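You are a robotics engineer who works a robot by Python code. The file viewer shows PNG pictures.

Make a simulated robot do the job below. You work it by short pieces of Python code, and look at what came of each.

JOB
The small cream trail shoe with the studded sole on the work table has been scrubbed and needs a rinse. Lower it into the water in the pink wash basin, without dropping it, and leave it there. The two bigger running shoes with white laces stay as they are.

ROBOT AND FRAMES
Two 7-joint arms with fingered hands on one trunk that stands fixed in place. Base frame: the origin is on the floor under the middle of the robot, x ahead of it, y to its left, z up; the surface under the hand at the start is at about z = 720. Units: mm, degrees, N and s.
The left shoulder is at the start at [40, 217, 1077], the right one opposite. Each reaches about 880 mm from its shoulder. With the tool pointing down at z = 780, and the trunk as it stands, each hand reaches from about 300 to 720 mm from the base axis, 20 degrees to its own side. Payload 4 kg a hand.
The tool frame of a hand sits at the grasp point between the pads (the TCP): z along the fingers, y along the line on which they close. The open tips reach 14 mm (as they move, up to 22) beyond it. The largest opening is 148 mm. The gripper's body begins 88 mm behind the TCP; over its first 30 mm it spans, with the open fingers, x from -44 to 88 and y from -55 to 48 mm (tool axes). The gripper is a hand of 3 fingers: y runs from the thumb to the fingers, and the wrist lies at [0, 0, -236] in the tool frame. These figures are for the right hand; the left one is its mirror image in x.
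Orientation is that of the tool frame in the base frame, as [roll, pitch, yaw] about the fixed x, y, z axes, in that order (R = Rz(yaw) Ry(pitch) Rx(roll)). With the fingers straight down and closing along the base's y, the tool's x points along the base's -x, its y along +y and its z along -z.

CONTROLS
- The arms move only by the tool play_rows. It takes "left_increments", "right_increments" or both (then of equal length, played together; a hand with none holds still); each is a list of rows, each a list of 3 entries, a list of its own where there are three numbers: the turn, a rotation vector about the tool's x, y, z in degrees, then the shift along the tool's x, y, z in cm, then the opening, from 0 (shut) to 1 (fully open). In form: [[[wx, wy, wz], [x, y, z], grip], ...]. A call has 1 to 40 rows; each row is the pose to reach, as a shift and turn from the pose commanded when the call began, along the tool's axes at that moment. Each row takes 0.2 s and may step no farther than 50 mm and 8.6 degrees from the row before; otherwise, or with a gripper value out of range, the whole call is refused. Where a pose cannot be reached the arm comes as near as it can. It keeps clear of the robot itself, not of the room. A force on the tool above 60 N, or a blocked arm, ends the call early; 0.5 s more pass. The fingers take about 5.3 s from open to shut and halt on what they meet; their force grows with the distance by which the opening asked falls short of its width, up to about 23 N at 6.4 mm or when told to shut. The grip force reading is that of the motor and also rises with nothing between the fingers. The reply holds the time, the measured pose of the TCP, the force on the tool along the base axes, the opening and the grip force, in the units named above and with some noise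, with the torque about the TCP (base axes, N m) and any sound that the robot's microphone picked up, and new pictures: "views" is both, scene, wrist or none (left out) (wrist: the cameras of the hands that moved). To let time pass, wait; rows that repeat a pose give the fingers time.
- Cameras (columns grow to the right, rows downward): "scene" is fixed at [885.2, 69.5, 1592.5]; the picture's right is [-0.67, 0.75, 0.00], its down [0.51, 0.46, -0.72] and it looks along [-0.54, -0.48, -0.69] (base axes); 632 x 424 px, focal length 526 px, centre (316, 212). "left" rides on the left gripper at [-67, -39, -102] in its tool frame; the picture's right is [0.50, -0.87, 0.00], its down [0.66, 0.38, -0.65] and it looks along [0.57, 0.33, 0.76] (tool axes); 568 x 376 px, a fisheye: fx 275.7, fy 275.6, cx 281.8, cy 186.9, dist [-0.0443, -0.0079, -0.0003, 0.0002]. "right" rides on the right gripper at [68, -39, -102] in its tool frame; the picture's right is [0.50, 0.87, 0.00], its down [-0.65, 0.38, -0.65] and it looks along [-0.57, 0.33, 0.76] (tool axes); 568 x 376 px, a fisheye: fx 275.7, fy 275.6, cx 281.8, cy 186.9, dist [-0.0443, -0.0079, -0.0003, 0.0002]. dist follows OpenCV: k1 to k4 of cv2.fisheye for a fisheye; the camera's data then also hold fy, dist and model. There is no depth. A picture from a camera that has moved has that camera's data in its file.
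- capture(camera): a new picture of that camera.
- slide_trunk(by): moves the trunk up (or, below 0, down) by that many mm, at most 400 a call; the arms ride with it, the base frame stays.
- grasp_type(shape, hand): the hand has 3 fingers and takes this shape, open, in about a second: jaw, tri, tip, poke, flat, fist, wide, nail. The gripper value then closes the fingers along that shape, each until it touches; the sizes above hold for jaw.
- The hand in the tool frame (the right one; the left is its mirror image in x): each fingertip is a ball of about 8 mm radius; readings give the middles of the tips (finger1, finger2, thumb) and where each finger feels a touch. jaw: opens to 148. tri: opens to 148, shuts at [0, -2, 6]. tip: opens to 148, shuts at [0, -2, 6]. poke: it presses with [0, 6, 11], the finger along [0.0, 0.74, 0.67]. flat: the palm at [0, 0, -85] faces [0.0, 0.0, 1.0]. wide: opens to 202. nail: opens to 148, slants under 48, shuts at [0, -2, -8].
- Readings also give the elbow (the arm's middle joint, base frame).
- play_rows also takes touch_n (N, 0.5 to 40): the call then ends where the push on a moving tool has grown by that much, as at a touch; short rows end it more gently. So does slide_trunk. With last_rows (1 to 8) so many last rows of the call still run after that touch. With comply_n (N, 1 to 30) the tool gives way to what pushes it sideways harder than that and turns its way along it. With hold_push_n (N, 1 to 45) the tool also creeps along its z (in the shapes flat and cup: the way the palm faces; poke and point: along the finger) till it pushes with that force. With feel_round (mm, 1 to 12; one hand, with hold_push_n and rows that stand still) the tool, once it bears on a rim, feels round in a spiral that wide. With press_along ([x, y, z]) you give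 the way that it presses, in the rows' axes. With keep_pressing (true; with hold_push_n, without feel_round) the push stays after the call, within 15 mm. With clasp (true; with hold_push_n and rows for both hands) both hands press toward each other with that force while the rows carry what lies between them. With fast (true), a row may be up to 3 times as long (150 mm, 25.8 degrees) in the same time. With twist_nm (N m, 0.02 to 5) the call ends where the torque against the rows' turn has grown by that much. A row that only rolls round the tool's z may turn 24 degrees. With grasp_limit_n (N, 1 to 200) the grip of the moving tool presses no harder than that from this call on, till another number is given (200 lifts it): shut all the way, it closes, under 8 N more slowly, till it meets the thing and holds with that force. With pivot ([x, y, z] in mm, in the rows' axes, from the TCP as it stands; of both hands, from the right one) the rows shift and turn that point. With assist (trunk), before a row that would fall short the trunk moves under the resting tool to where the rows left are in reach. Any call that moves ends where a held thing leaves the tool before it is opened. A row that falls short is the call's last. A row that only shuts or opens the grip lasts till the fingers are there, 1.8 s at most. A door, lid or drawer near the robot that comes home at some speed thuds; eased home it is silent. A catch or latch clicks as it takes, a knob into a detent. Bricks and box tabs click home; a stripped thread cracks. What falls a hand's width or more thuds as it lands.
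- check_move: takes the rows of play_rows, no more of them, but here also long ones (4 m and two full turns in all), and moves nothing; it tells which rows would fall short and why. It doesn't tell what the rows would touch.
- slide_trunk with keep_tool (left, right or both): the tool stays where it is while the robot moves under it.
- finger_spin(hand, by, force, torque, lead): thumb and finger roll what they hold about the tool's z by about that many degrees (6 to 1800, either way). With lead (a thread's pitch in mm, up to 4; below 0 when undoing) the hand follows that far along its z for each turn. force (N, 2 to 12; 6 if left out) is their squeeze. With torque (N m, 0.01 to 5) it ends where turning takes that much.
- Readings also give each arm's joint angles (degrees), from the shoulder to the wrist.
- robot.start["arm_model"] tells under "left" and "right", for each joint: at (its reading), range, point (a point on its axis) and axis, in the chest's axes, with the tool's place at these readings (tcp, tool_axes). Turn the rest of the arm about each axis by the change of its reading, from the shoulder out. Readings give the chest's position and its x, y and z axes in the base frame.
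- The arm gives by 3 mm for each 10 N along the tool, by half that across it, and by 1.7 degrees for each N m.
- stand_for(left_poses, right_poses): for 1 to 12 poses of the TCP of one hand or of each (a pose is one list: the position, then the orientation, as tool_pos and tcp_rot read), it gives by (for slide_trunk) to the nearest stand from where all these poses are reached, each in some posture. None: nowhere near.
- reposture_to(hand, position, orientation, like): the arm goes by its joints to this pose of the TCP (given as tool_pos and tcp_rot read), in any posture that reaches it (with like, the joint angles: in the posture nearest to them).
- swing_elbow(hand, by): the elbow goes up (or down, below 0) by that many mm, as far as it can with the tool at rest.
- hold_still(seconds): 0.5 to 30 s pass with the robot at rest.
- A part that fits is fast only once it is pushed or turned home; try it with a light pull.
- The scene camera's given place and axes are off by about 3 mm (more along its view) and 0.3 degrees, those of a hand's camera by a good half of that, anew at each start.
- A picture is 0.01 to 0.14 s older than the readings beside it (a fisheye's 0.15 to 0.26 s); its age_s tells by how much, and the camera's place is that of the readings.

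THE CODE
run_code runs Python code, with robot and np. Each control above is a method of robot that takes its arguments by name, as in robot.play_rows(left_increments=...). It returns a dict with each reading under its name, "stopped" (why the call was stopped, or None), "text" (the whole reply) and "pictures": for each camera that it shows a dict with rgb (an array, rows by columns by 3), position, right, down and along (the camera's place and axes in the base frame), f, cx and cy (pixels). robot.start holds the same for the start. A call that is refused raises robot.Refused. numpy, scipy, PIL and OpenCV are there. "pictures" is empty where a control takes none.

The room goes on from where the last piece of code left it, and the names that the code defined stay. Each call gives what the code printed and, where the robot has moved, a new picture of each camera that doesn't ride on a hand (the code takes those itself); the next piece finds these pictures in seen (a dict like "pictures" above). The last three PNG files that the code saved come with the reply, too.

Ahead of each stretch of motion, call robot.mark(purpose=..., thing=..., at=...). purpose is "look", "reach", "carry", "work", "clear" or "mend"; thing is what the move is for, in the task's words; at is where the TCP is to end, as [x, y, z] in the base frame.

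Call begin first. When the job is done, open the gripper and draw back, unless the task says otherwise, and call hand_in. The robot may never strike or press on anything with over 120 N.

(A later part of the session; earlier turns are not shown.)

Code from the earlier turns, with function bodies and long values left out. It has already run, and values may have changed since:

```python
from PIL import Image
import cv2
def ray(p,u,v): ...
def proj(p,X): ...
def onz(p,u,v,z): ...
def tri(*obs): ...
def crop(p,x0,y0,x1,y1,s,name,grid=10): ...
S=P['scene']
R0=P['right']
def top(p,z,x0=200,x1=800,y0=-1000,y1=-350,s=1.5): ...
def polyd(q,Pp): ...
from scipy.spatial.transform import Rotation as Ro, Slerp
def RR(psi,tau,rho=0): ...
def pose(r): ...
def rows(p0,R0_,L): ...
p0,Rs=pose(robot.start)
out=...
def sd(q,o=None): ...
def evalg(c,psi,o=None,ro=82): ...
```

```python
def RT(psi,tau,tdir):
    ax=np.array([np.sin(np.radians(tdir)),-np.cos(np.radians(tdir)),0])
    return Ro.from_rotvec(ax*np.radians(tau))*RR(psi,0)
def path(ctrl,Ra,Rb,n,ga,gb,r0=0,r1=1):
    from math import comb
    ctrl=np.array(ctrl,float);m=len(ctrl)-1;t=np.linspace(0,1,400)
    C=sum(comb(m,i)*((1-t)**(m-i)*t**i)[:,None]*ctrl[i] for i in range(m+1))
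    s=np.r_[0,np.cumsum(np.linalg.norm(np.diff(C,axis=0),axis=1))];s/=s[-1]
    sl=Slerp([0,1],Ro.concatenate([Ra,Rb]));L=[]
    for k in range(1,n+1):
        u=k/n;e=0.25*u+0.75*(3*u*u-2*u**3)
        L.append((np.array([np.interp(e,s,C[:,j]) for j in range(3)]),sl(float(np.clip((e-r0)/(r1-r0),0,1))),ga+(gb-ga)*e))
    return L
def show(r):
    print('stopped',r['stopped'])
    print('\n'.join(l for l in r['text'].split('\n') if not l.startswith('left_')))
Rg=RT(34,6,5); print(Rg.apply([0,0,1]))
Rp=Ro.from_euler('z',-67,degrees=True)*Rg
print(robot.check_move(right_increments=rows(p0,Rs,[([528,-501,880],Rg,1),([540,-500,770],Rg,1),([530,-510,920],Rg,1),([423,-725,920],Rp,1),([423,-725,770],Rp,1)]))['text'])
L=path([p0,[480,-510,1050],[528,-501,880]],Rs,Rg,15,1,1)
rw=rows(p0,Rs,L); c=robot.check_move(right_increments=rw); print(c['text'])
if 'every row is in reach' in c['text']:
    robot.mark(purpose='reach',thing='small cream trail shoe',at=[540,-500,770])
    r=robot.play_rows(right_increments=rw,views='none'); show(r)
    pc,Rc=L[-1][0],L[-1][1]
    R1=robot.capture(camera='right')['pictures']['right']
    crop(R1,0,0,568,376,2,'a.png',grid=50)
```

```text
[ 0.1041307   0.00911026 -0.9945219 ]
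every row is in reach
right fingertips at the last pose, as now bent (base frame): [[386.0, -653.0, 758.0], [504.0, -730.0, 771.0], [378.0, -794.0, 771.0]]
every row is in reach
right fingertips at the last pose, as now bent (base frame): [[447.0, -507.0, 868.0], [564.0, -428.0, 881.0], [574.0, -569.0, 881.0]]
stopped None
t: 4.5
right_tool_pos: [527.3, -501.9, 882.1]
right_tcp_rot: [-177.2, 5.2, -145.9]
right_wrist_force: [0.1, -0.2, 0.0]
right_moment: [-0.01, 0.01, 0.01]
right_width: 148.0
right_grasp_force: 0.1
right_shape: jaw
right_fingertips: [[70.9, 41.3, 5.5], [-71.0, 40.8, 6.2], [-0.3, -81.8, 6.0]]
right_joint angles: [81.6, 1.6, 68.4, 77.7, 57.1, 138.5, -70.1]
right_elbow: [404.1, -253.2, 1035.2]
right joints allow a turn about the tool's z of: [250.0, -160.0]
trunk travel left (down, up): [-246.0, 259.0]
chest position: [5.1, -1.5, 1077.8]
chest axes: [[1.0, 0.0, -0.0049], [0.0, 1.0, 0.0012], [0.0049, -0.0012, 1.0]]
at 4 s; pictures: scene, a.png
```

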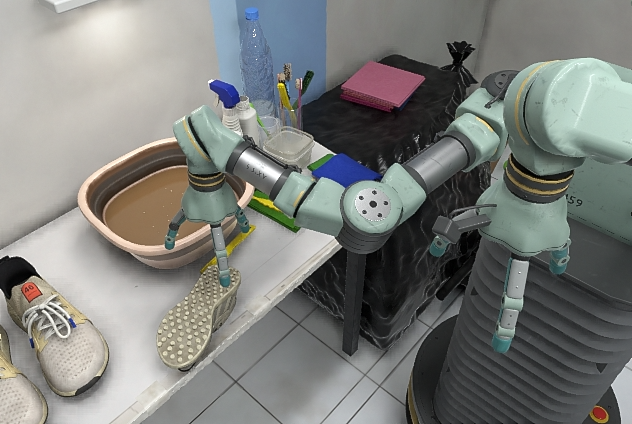

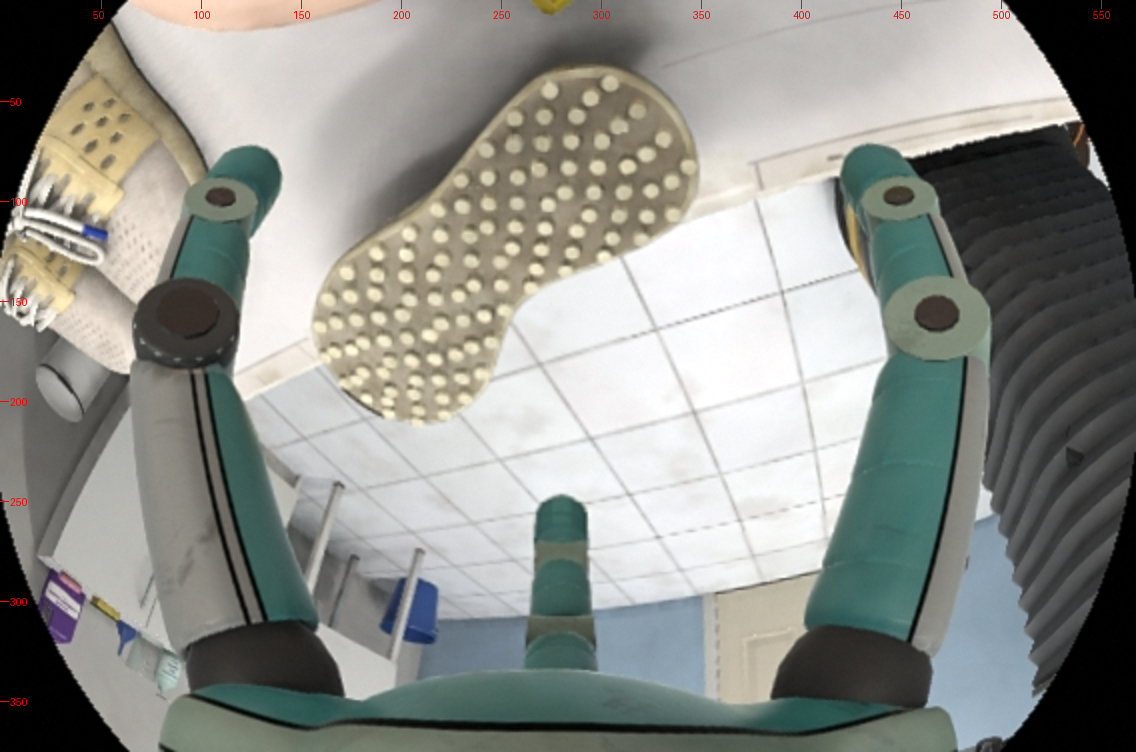

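```python
ims=[]
for z in (785,797):
    ims.append(np.hstack([top(S,z,440,740,-590,-380,2.5),top(R1,z,440,740,-590,-380,2.5)]))
Image.fromarray(np.vstack(ims)).save('a.png')
crop(R1,140,20,370,220,5,'b.png')
```

```text
at 4 s; pictures: a.png, b.png
```

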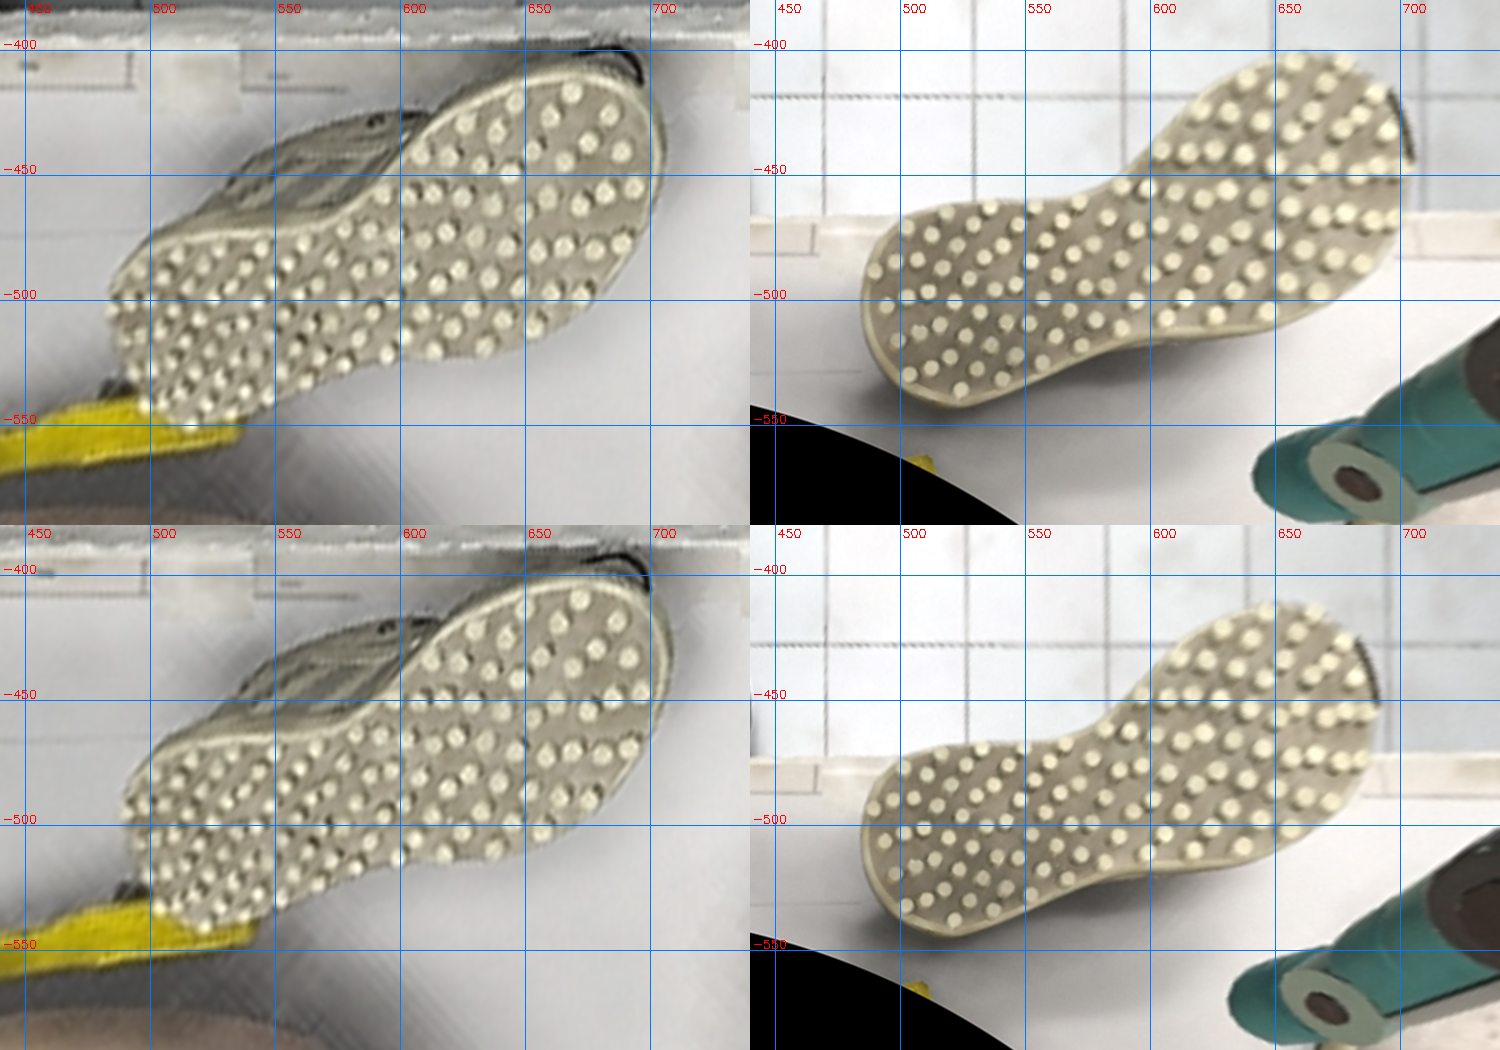

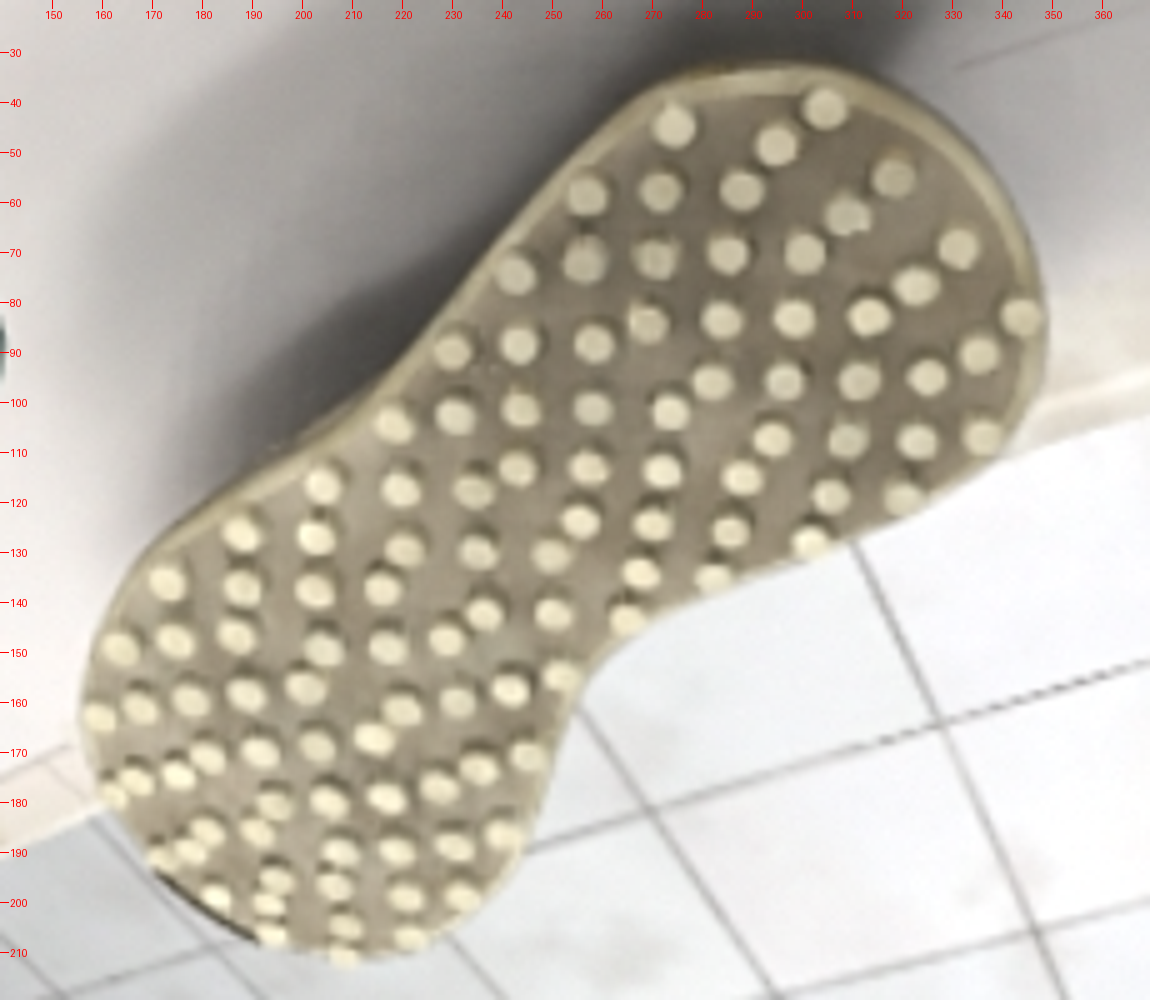

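```python
out=np.array([(485,-500),(488,-483),(500,-470),(520,-464),(550,-463),(570,-461),(585,-452),(605,-432),(630,-413),(660,-405),(685,-411),(700,-430),(702,-450),(693,-478),(673,-500),(648,-512),(620,-516),(595,-519),(570,-526),(545,-537),(522,-544),(502,-538),(489,-522)],float)
for c in [(540,-500),(535,-500),(535,-498),(532,-500),(530,-501)]:
    print(c,evalg(np.array(c,float),34,ro=74))
```

```text
(540, -500) ([63, 52, 45], array([10.4, 13. , 27.9]))
(535, -500) ([58, 52, 47], array([15.4, 15.9, 25.9]))
(535, -498) ([58, 49, 49], array([15. , 17.6, 24.1]))
(532, -500) ([55, 51, 48], array([18.3, 17.5, 24.7]))
(530, -501) ([53, 52, 48], array([20.5, 17.6, 24.8]))
at 4 s; pictures: none, as the robot has not moved
```

```python
pg=np.array([533,-499,771.])
robot.mark(purpose='reach',thing='small cream trail shoe',at=pg.tolist())
L=path([pc,pg],Rc,Rg,8,1,0.86)
r=robot.play_rows(right_increments=rows(pc,Rc,L),views='none'); show(r)
if r['stopped'] is None and np.linalg.norm(r['right_wrist_force'])<3:
    pc,Rc=pg,Rg
    r=robot.play_rows(right_increments=[[[0,0,0],[0,0,0],0.0]],views='wrist'); show(r)
R2=robot.capture(camera='right')['pictures']['right']
crop(R2,0,0,568,376,2,'a.png',grid=50)
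S2=robot.capture(camera='scene')['pictures']['scene']
crop(S2,130,200,300,385,5,'b.png')
```

```text
stopped None
t: 6.6
right_tool_pos: [533.8, -498.9, 773.3]
right_tcp_rot: [-177.2, 5.2, -145.9]
right_wrist_force: [-0.3, -0.4, 0.6]
right_moment: [-0.01, 0.03, -0.01]
right_width: 124.8
right_grasp_force: 0.0
right_shape: jaw
right_fingertips: [[60.5, 34.8, 6.3], [-62.6, 34.4, 6.6], [-0.5, -70.8, 6.5]]
right_joint angles: [66.4, 2.9, 64.3, 75.2, 77.6, 133.8, -59.5]
right_elbow: [378.0, -265.2, 940.9]
right joints allow a turn about the tool's z of: [230.0, -120.0]
trunk travel left (down, up): [-246.0, 259.0]
chest position: [4.6, -1.1, 1075.6]
chest axes: [[1.0, 0.0, -0.0049], [0.0, 1.0, 0.0013], [0.0049, -0.0013, 1.0]]
stopped None
t: 9.5
right_tool_pos: [532.2, -500.1, 771.6]
right_tcp_rot: [-177.5, 5.2, -145.9]
right_wrist_force: [0.7, 0.4, 0.0]
right_mean force: [-0.18, 0.14, -0.12]
right_moment: [-0.02, 0.06, -0.01]
right_width: 69.1
right_grasp_force: 23.3
right_shape: jaw
right_fingertips: [[33.5, 21.6, 5.4], [-33.4, 19.5, 4.9], [0.5, -44.0, 4.7]]
right_touch: [[29.5, 18.7, 4.7], [-31.7, 15.4, 6.4], [-0.7, -41.2, 0.4]]
right_joint angles: [66.4, 2.8, 64.3, 75.2, 77.5, 133.8, -59.5]
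right_elbow: [378.5, -260.7, 943.8]
right joints allow a turn about the tool's z of: [230.0, -120.0]
trunk travel left (down, up): [-246.0, 259.0]
chest position: [4.8, -1.2, 1075.6]
chest axes: [[1.0, 0.0, -0.005], [0.0, 1.0, 0.0014], [0.005, -0.0014, 1.0]]
at 10 s; pictures: scene, a.png, b.png
```

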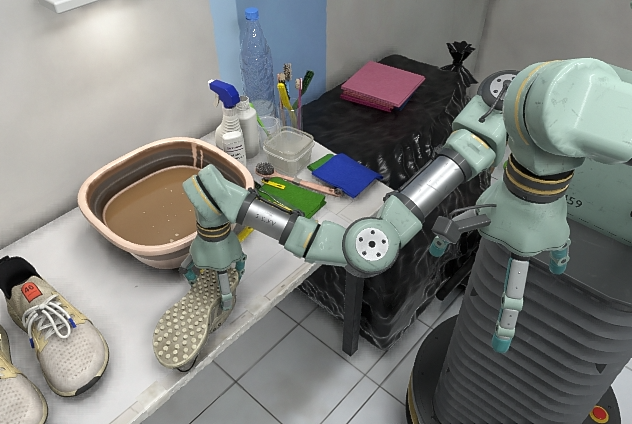

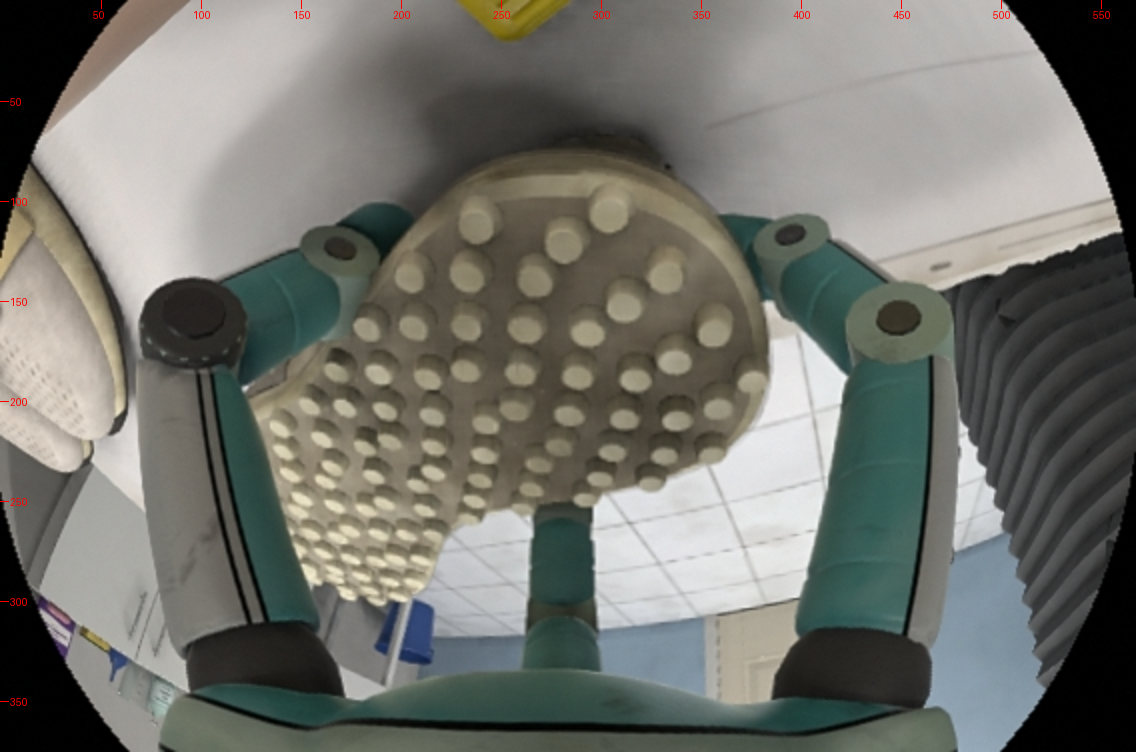

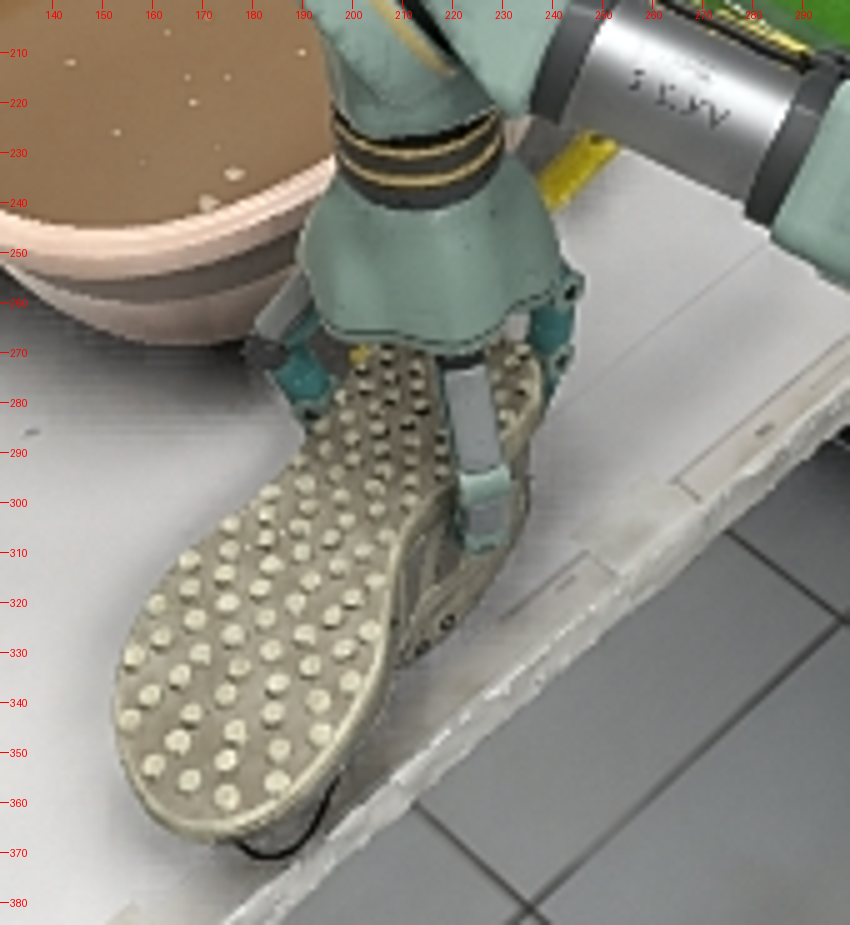

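```python
robot.mark(purpose='carry',thing='small cream trail shoe',at=[415,-718,775])
pl=np.array([527,-505,935.])
L=path([pc,pc+[0,0,100],pl],Rc,Rc,9,0,0)
r=robot.play_rows(right_increments=rows(pc,Rc,L),views='none'); show(r)
if r['stopped'] is None: pc=pl
R3=robot.capture(camera='right')['pictures']['right']
crop(R3,0,0,568,376,2,'a.png',grid=50)
S3=robot.capture(camera='scene')['pictures']['scene']
crop(S3,100,150,300,385,4,'b.png')
```

```text
stopped None
t: 11.9
right_tool_pos: [526.6, -505.9, 938.1]
right_tcp_rot: [-177.2, 5.3, -145.9]
right_wrist_force: [0.2, -0.5, -1.3]
right_moment: [0.0, 0.13, 0.02]
right_width: 69.0
right_grasp_force: 22.9
right_shape: jaw
right_fingertips: [[33.8, 20.9, 5.2], [-32.9, 19.7, 5.5], [-0.2, -45.2, 4.2]]
right_touch: [[29.4, 19.3, 4.8], [-31.0, 16.1, 6.1], [-1.3, -41.6, 0.6]]
right_joint angles: [89.5, 2.4, 69.1, 74.7, 48.9, 139.9, -71.6]
right_elbow: [405.9, -259.1, 1083.6]
right joints allow a turn about the tool's z of: [260.0, -160.0]
trunk travel left (down, up): [-246.0, 259.0]
chest position: [4.9, -1.3, 1075.6]
chest axes: [[1.0, 0.0, -0.0052], [0.0, 1.0, 0.0015], [0.0052, -0.0015, 1.0]]
at 12 s; pictures: scene, a.png, b.png
```

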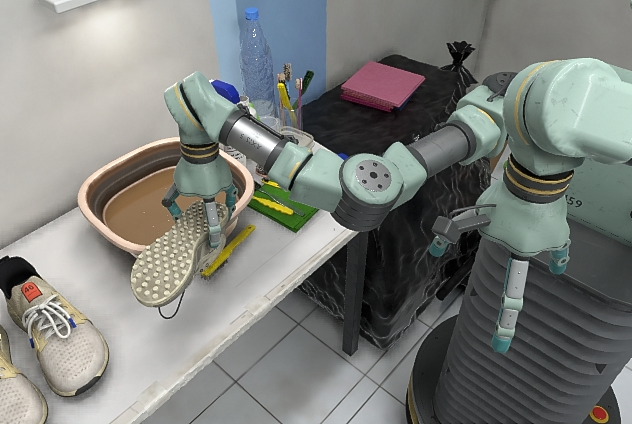

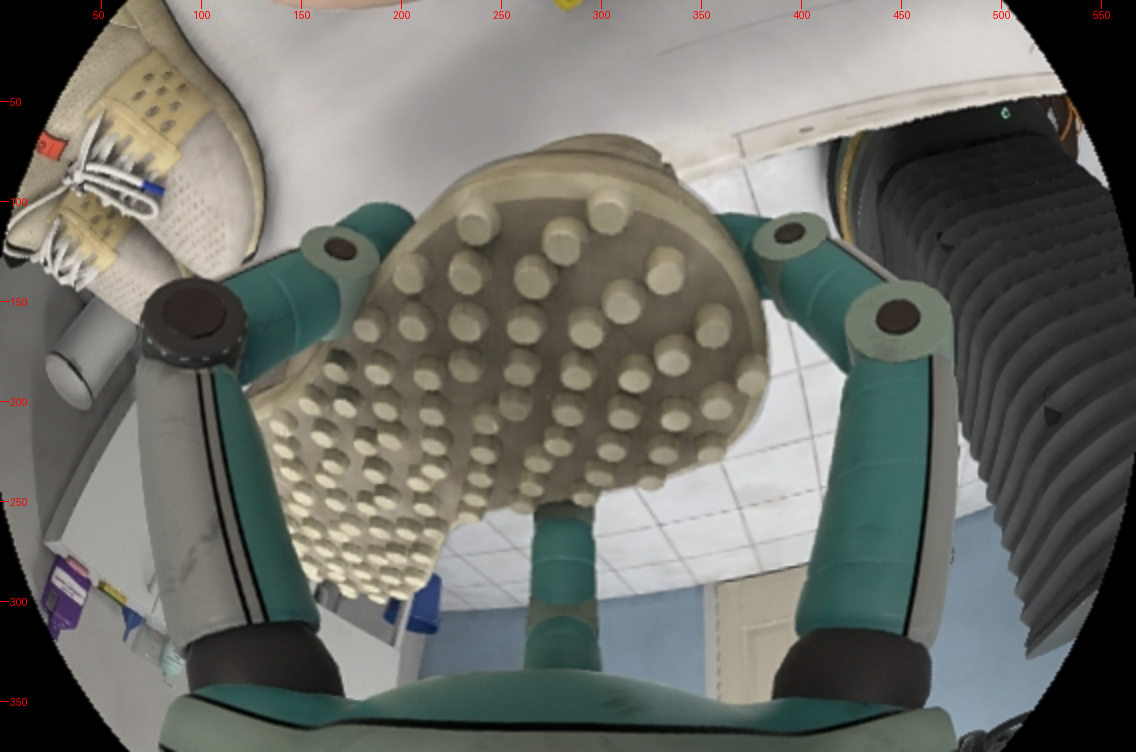

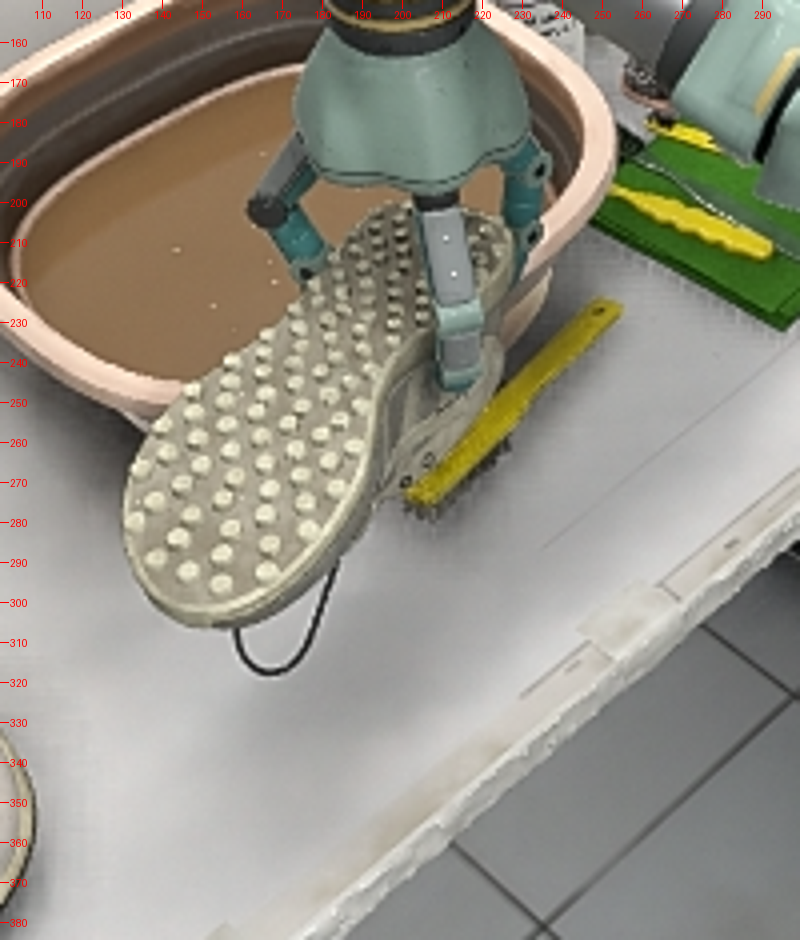

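```python
print(proj(S3,onz(S2,184,371,722)+[-5.6,-5.8,166.5]))
Image.fromarray(np.hstack([top(S3,953,440,740,-590,-380,2.5),top(R3,953,440,740,-590,-380,2.5)])).save('a.png')
toe=onz(S3,147,304,948); print('toe',toe, toe[:2]-pl[:2])
```

```text
[166.66121037 313.25650286]
toe [ 699.51013822 -436.93928102  948.        ] [172.51013822  68.06071898]
at 12 s; pictures: a.png
```

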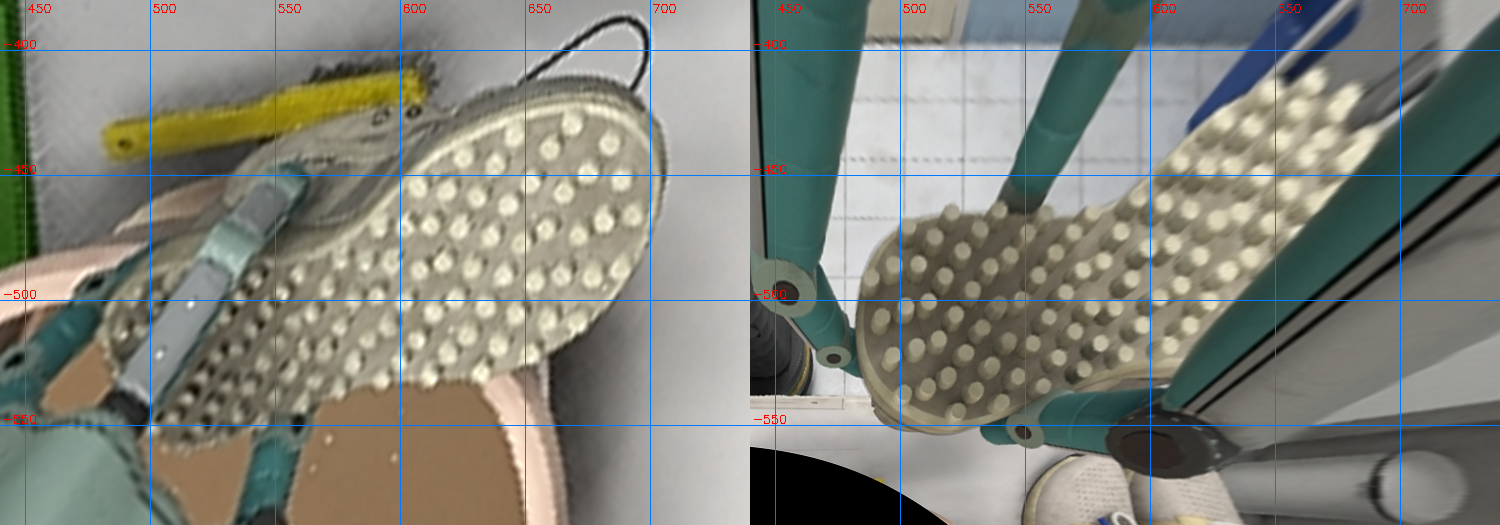

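```python
Rp=Ro.from_euler('z',-66.5,degrees=True)*Rg
pa=np.array([417,-713,915.])
L=path([pc,[500,-570,955],[420,-708,960],pa],Rc,Rp,15,0,0,0,0.95)
rw=rows(pc,Rc,L)
c=robot.check_move(right_increments=rw+rows(pc,Rc,[([417,-713,770],Rp,0)])); print(c['text'])
if 'every row is in reach' in c['text']:
    robot.mark(purpose='carry',thing='small cream trail shoe',at=[417,-713,775])
    r=robot.play_rows(right_increments=rw,views='none'); show(r)
    if r['stopped'] is None: pc,Rc=pa,Rp
    R4=robot.capture(camera='right')['pictures']['right']
    crop(R4,0,0,568,376,2,'a.png',grid=50)
    S4=robot.capture(camera='scene')['pictures']['scene']
    crop(S4,60,40,320,290,4,'b.png')
```

```text
every row is in reach
right fingertips at the last pose, as now bent (base frame): [[399.0, -678.0, 763.0], [455.0, -714.0, 770.0], [392.0, -751.0, 770.0]]
stopped None
t: 16.2
right_tool_pos: [416.6, -713.0, 916.9]
right_tcp_rot: [-177.1, 5.2, 147.6]
right_wrist_force: [-0.9, 0.3, -2.0]
right_moment: [0.05, 0.06, 0.0]
right_width: 69.1
right_grasp_force: 23.4
right_shape: jaw
right_fingertips: [[35.1, 20.5, 4.3], [-32.9, 19.7, 5.5], [-0.2, -45.2, 4.2]]
right_touch: [[31.2, 18.4, 5.1], [-30.7, 15.1, 6.2], [-0.9, -42.2, 0.0]]
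right_joint angles: [81.6, 33.6, 57.3, 55.6, 66.8, 141.0, -11.6]
right_elbow: [330.5, -438.8, 1049.9]
right joints allow a turn about the tool's z of: [190.0, -220.0]
trunk travel left (down, up): [-246.0, 259.0]
chest position: [5.5, -3.7, 1075.4]
chest axes: [[1.0, 0.0, -0.0047], [0.0, 1.0, 0.0026], [0.0047, -0.0026, 1.0]]
at 16 s; pictures: scene, a.png, b.png
```

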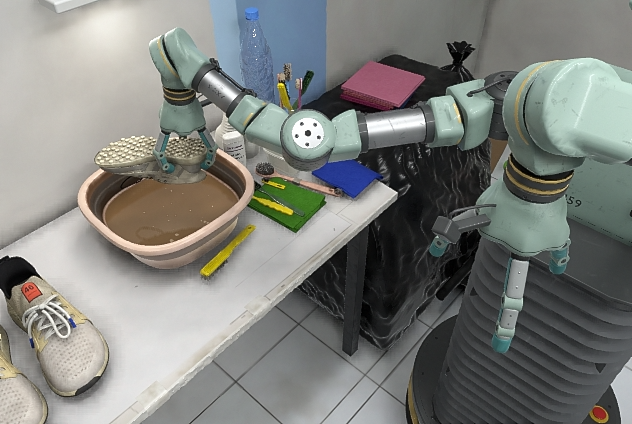

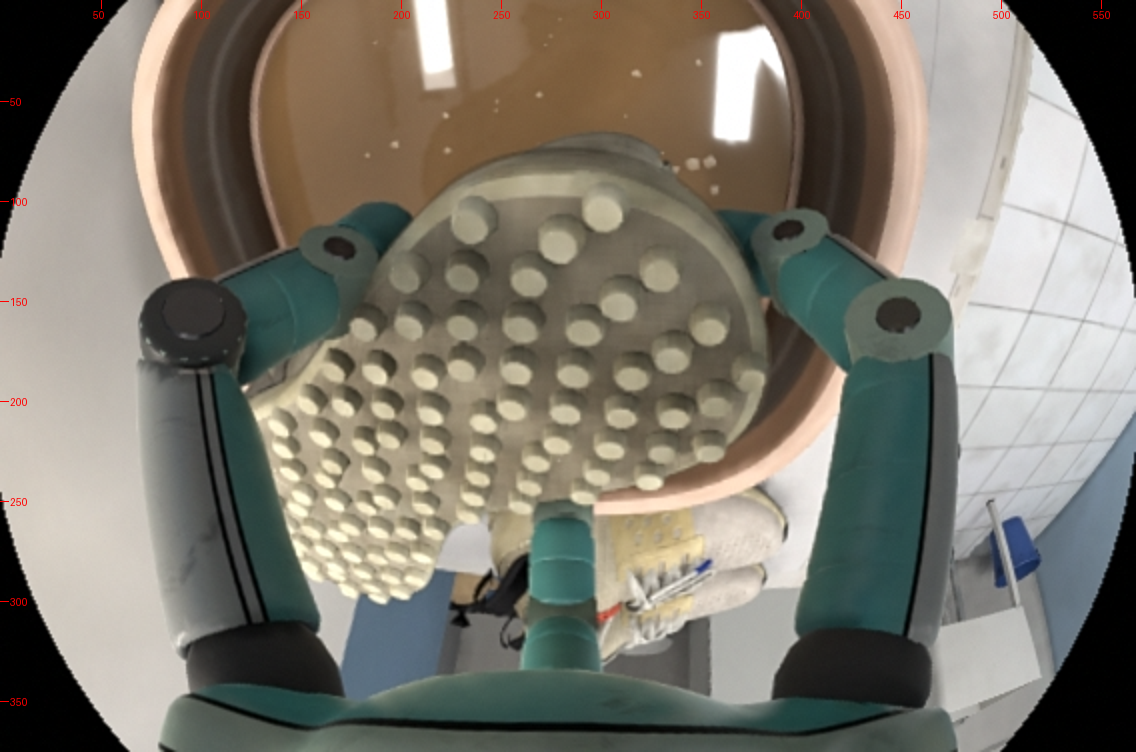

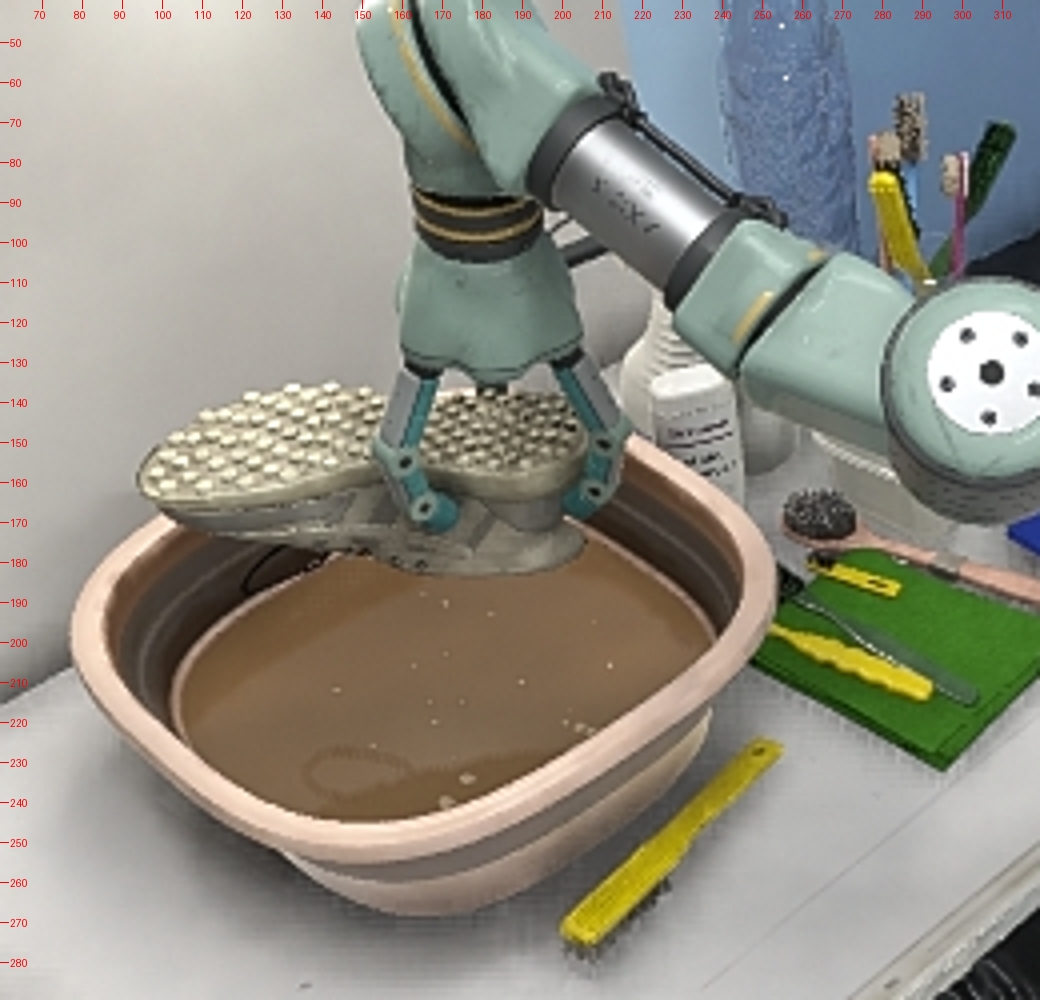

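```python
toe=onz(S4,94.5,159,928); print('toe',toe,np.linalg.norm(toe[:2]-[455,-757]))
kn,e=tri((S4,212,148),(R4,449,158)); print('knuckle',kn,e,np.linalg.norm(kn[:2]-[455,-757]),Rc.inv().apply(kn-pc))
print('cam corners',[ (pc+Rc.apply(q)+[0,0,772-915]).round() for q in ([88,-55,-88],[88,-20,-88],[55,-55,-88])])
im=top(R4,772,250,650,-960,-560,2); im2=top(R4,836,250,650,-960,-560,2)
o=Ro.from_euler('z',-68.5,degrees=True).apply(np.c_[out-[529,-498],np.zeros(len(out))])[:,:2]+pc[:2]
for I in (im,im2):
    cv2.polylines(I,[np.c_[(o[:,0]-250)*2,(-560-o[:,1])*2].astype('i4')],True,(0,255,0),2)
    for q in (toe,kn): cv2.circle(I,(int((q[0]-250)*2),int((-560-q[1])*2)),6,(255,0,0),2)
Image.fromarray(np.hstack([im,im2])).save('a.png')
```

```text
toe [ 551.01126394 -837.94258029  928.        ] 125.57811953935007
knuckle [ 382.5 -656.7  952.4] [4.3, 4.3] 123.75920167809743 [ 55.61183297  26.87568008 -44.08766102]
cam corners [array([ 309., -704.,  854.]), array([ 328., -675.,  852.]), array([ 337., -722.,  857.])]
at 16 s; pictures: a.png
```

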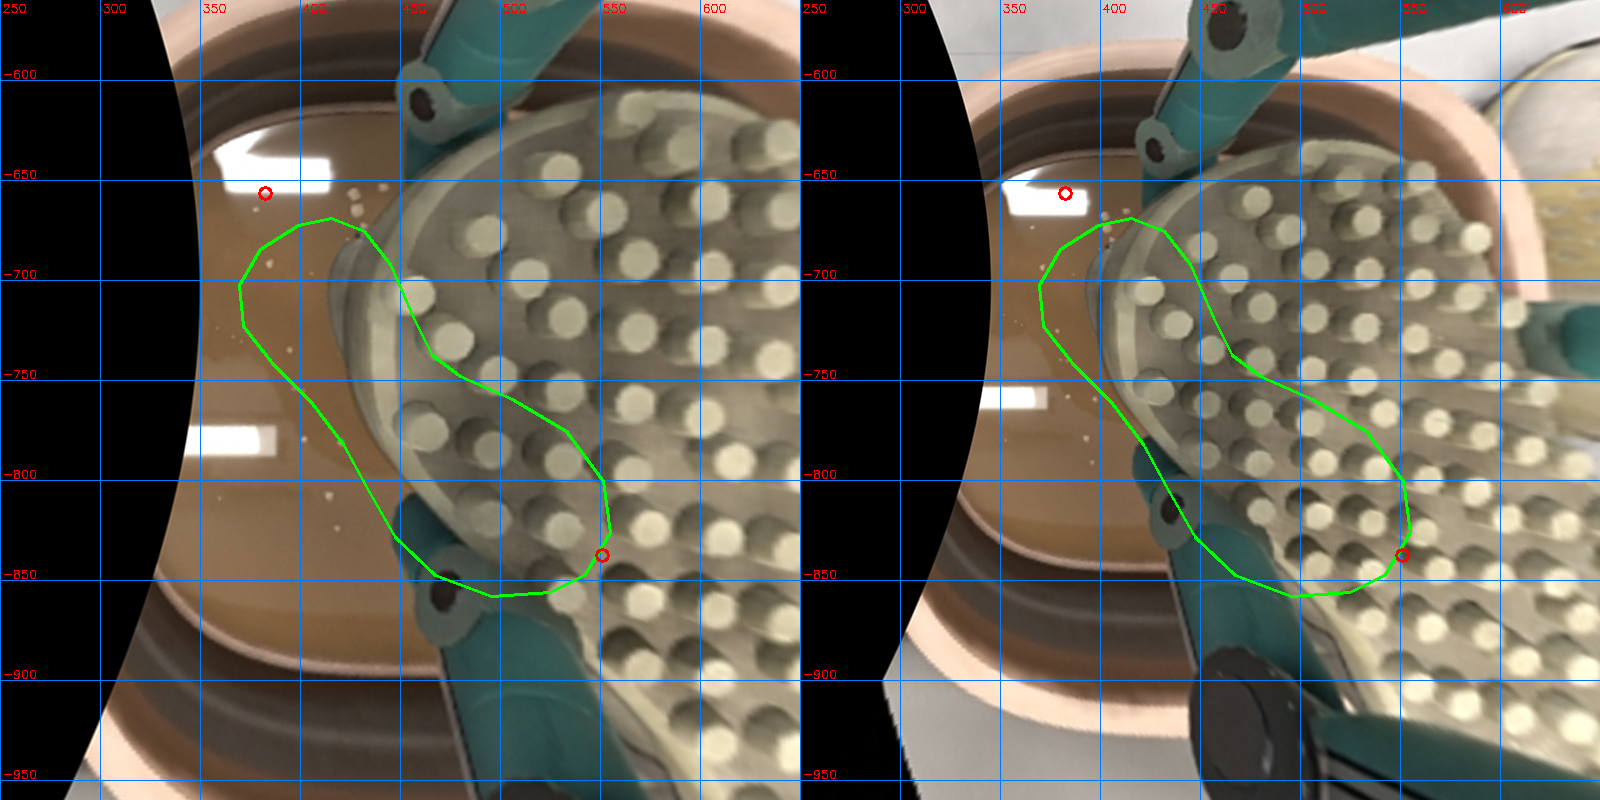

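```python
robot.mark(purpose='carry',thing='small cream trail shoe',at=[417,-713,775])
p1=np.array([417,-713,828.])
r=robot.play_rows(right_increments=rows(pc,Rc,path([pc,p1],Rc,Rc,7,0,0)),views='none')
print(r['stopped'],r['right_tool_pos'],r['right_wrist_force'])
if r['stopped'] is None:
    pc=p1
    zs=list(np.arange(823,787,-5))+list(np.arange(785,767,-2.5))
    r=robot.play_rows(right_increments=rows(pc,Rc,[([417,-713,z],Rc,0) for z in zs]),touch_n=3.5,views='none'); show(r)
R5=robot.capture(camera='right')['pictures']['right']
crop(R5,0,0,568,376,2,'a.png',grid=50)
S5=robot.capture(camera='scene')['pictures']['scene']
crop(S5,60,60,300,290,4,'b.png')
```

```text
None [416.1, -711.8, 829.8] [0.2, -0.2, -2.3]
stopped stopped in row 16 (right hand): the force on the tool changed by as much as was asked; the commanded pose now lies on the row's line, as far along as the tool got
t: 21.8
right_tool_pos: [416.5, -712.5, 776.1]
right_tcp_rot: [-177.1, 5.5, 147.7]
right_wrist_force: [-0.7, -0.8, 0.8]
right_moment: [-0.05, -0.05, 0.02]
right_width: 67.9
right_grasp_force: 23.5
right_shape: jaw
right_fingertips: [[33.2, 22.2, 5.6], [-32.9, 19.7, 6.1], [0.5, -44.2, 5.1]]
right_touch: [[29.6, 20.5, 5.1], [-32.3, 15.8, 6.3], [-0.7, -41.2, 0.5]]
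right_joint angles: [63.3, 31.5, 64.3, 56.1, 91.0, 124.9, 3.6]
right_elbow: [310.9, -429.5, 955.4]
right joints allow a turn about the tool's z of: [160.0, -180.0]
trunk travel left (down, up): [-246.0, 259.0]
chest position: [5.2, -3.3, 1075.4]
chest axes: [[1.0, 0.0, -0.0043], [0.0, 1.0, 0.0022], [0.0043, -0.0022, 1.0]]
stopped in row 16 (right hand): the force on the tool changed by as much as was asked; the commanded pose now lies on the row's line, as far along as the tool got
at 22 s; pictures: scene, a.png, b.png
```

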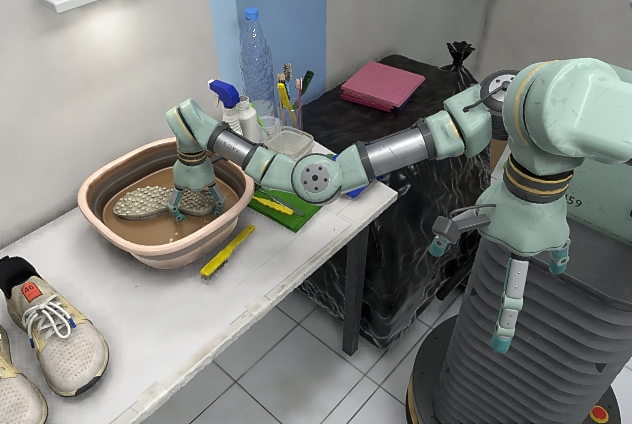

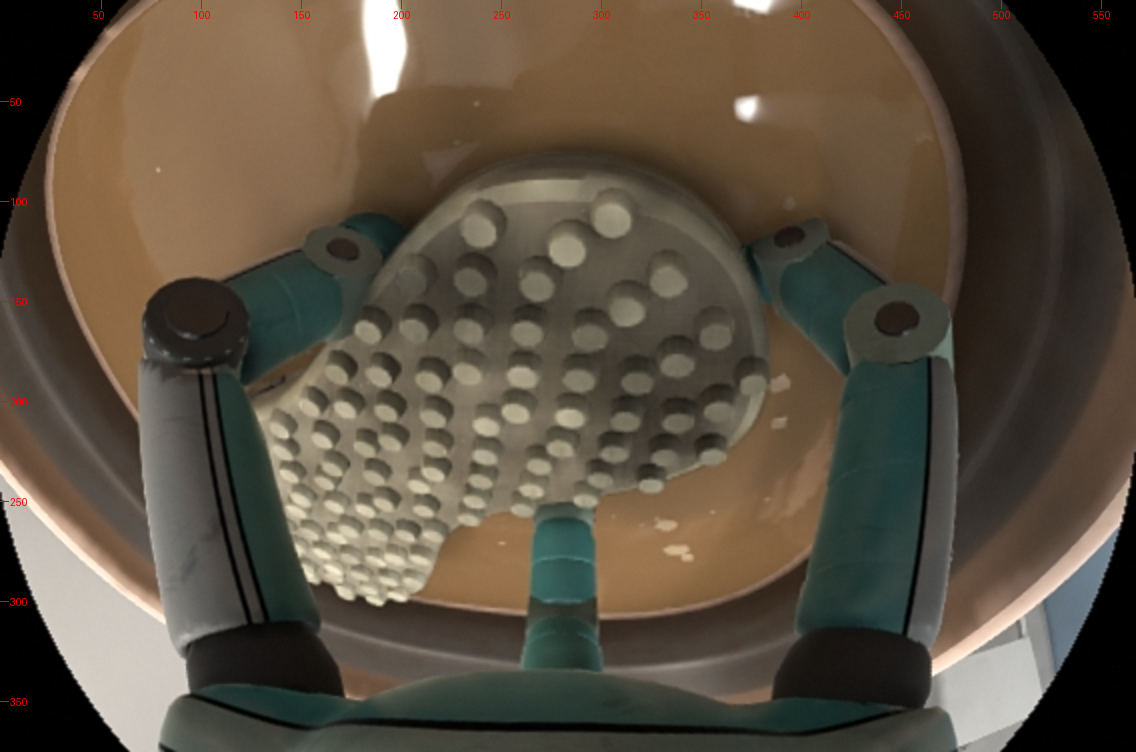

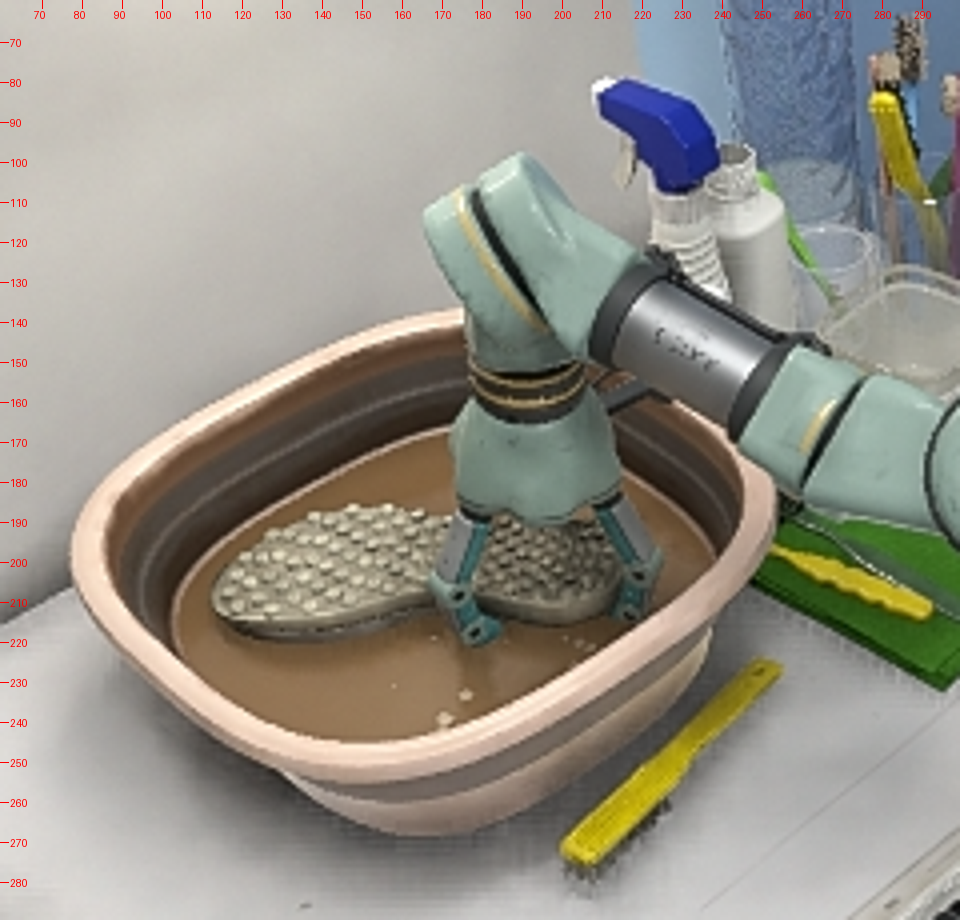

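```python
pc,_=pose(r)
pe=np.array([400,-610,990.])
robot.mark(purpose='clear',thing='small cream trail shoe',at=pe.tolist())
r=robot.play_rows(right_increments=[[[0,0,0],[0,0,0],0.82]],views='none'); show(r)
R6=robot.capture(camera='right')['pictures']['right']
crop(R6,0,0,568,376,2,'a.png',grid=50)
```

```text
stopped None
t: 23.0
right_tool_pos: [416.4, -712.4, 775.9]
right_tcp_rot: [-177.1, 5.4, 147.7]
right_wrist_force: [0.3, -0.5, 0.9]
right_mean force: [-0.19, 0.0, 0.4]
right_moment: [0.0, 0.01, 0.01]
right_width: 121.4
right_grasp_force: 0.1
right_shape: jaw
right_fingertips: [[60.0, 33.5, 6.2], [-60.0, 35.5, 5.6], [-0.4, -68.3, 6.1]]
right_joint angles: [63.3, 31.5, 64.3, 56.0, 90.9, 124.9, 3.6]
right_elbow: [311.2, -432.1, 953.1]
right joints allow a turn about the tool's z of: [160.0, -180.0]
trunk travel left (down, up): [-246.0, 259.0]
chest position: [5.2, -3.4, 1075.4]
chest axes: [[1.0, 0.0, -0.0044], [0.0, 1.0, 0.0022], [0.0044, -0.0022, 1.0]]
at 23 s; pictures: scene, a.png
```

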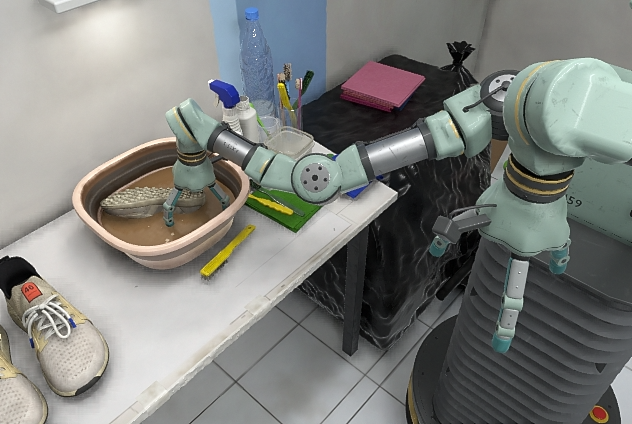

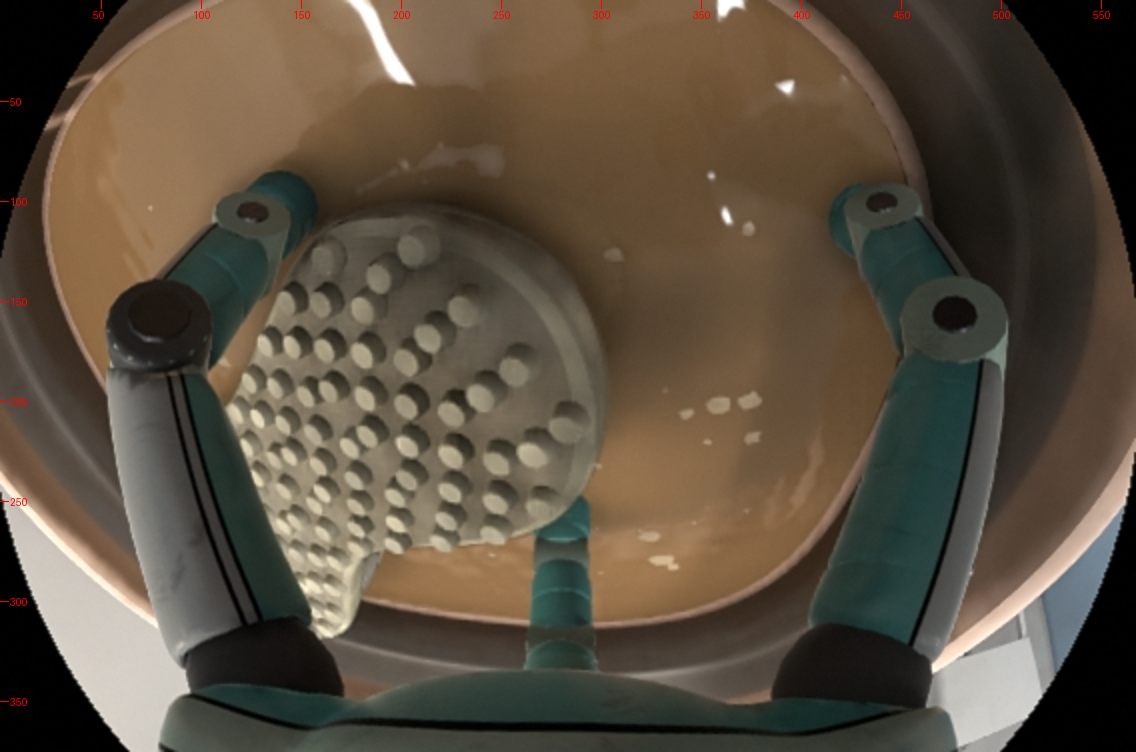

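```python
S6=robot.capture(camera='scene')['pictures']['scene']
crop(S6,60,110,270,290,5,'b.png')
Image.fromarray(np.hstack([top(S5,835,250,680,-980,-540,1.7),top(S6,835,250,680,-980,-540,1.7)])).save('c.png')
R7=robot.capture(camera='right')['pictures']['right']
crop(R7,0,0,568,376,2,'a.png',grid=50)
```

```text
at 27 s; pictures: b.png, c.png, a.png
```

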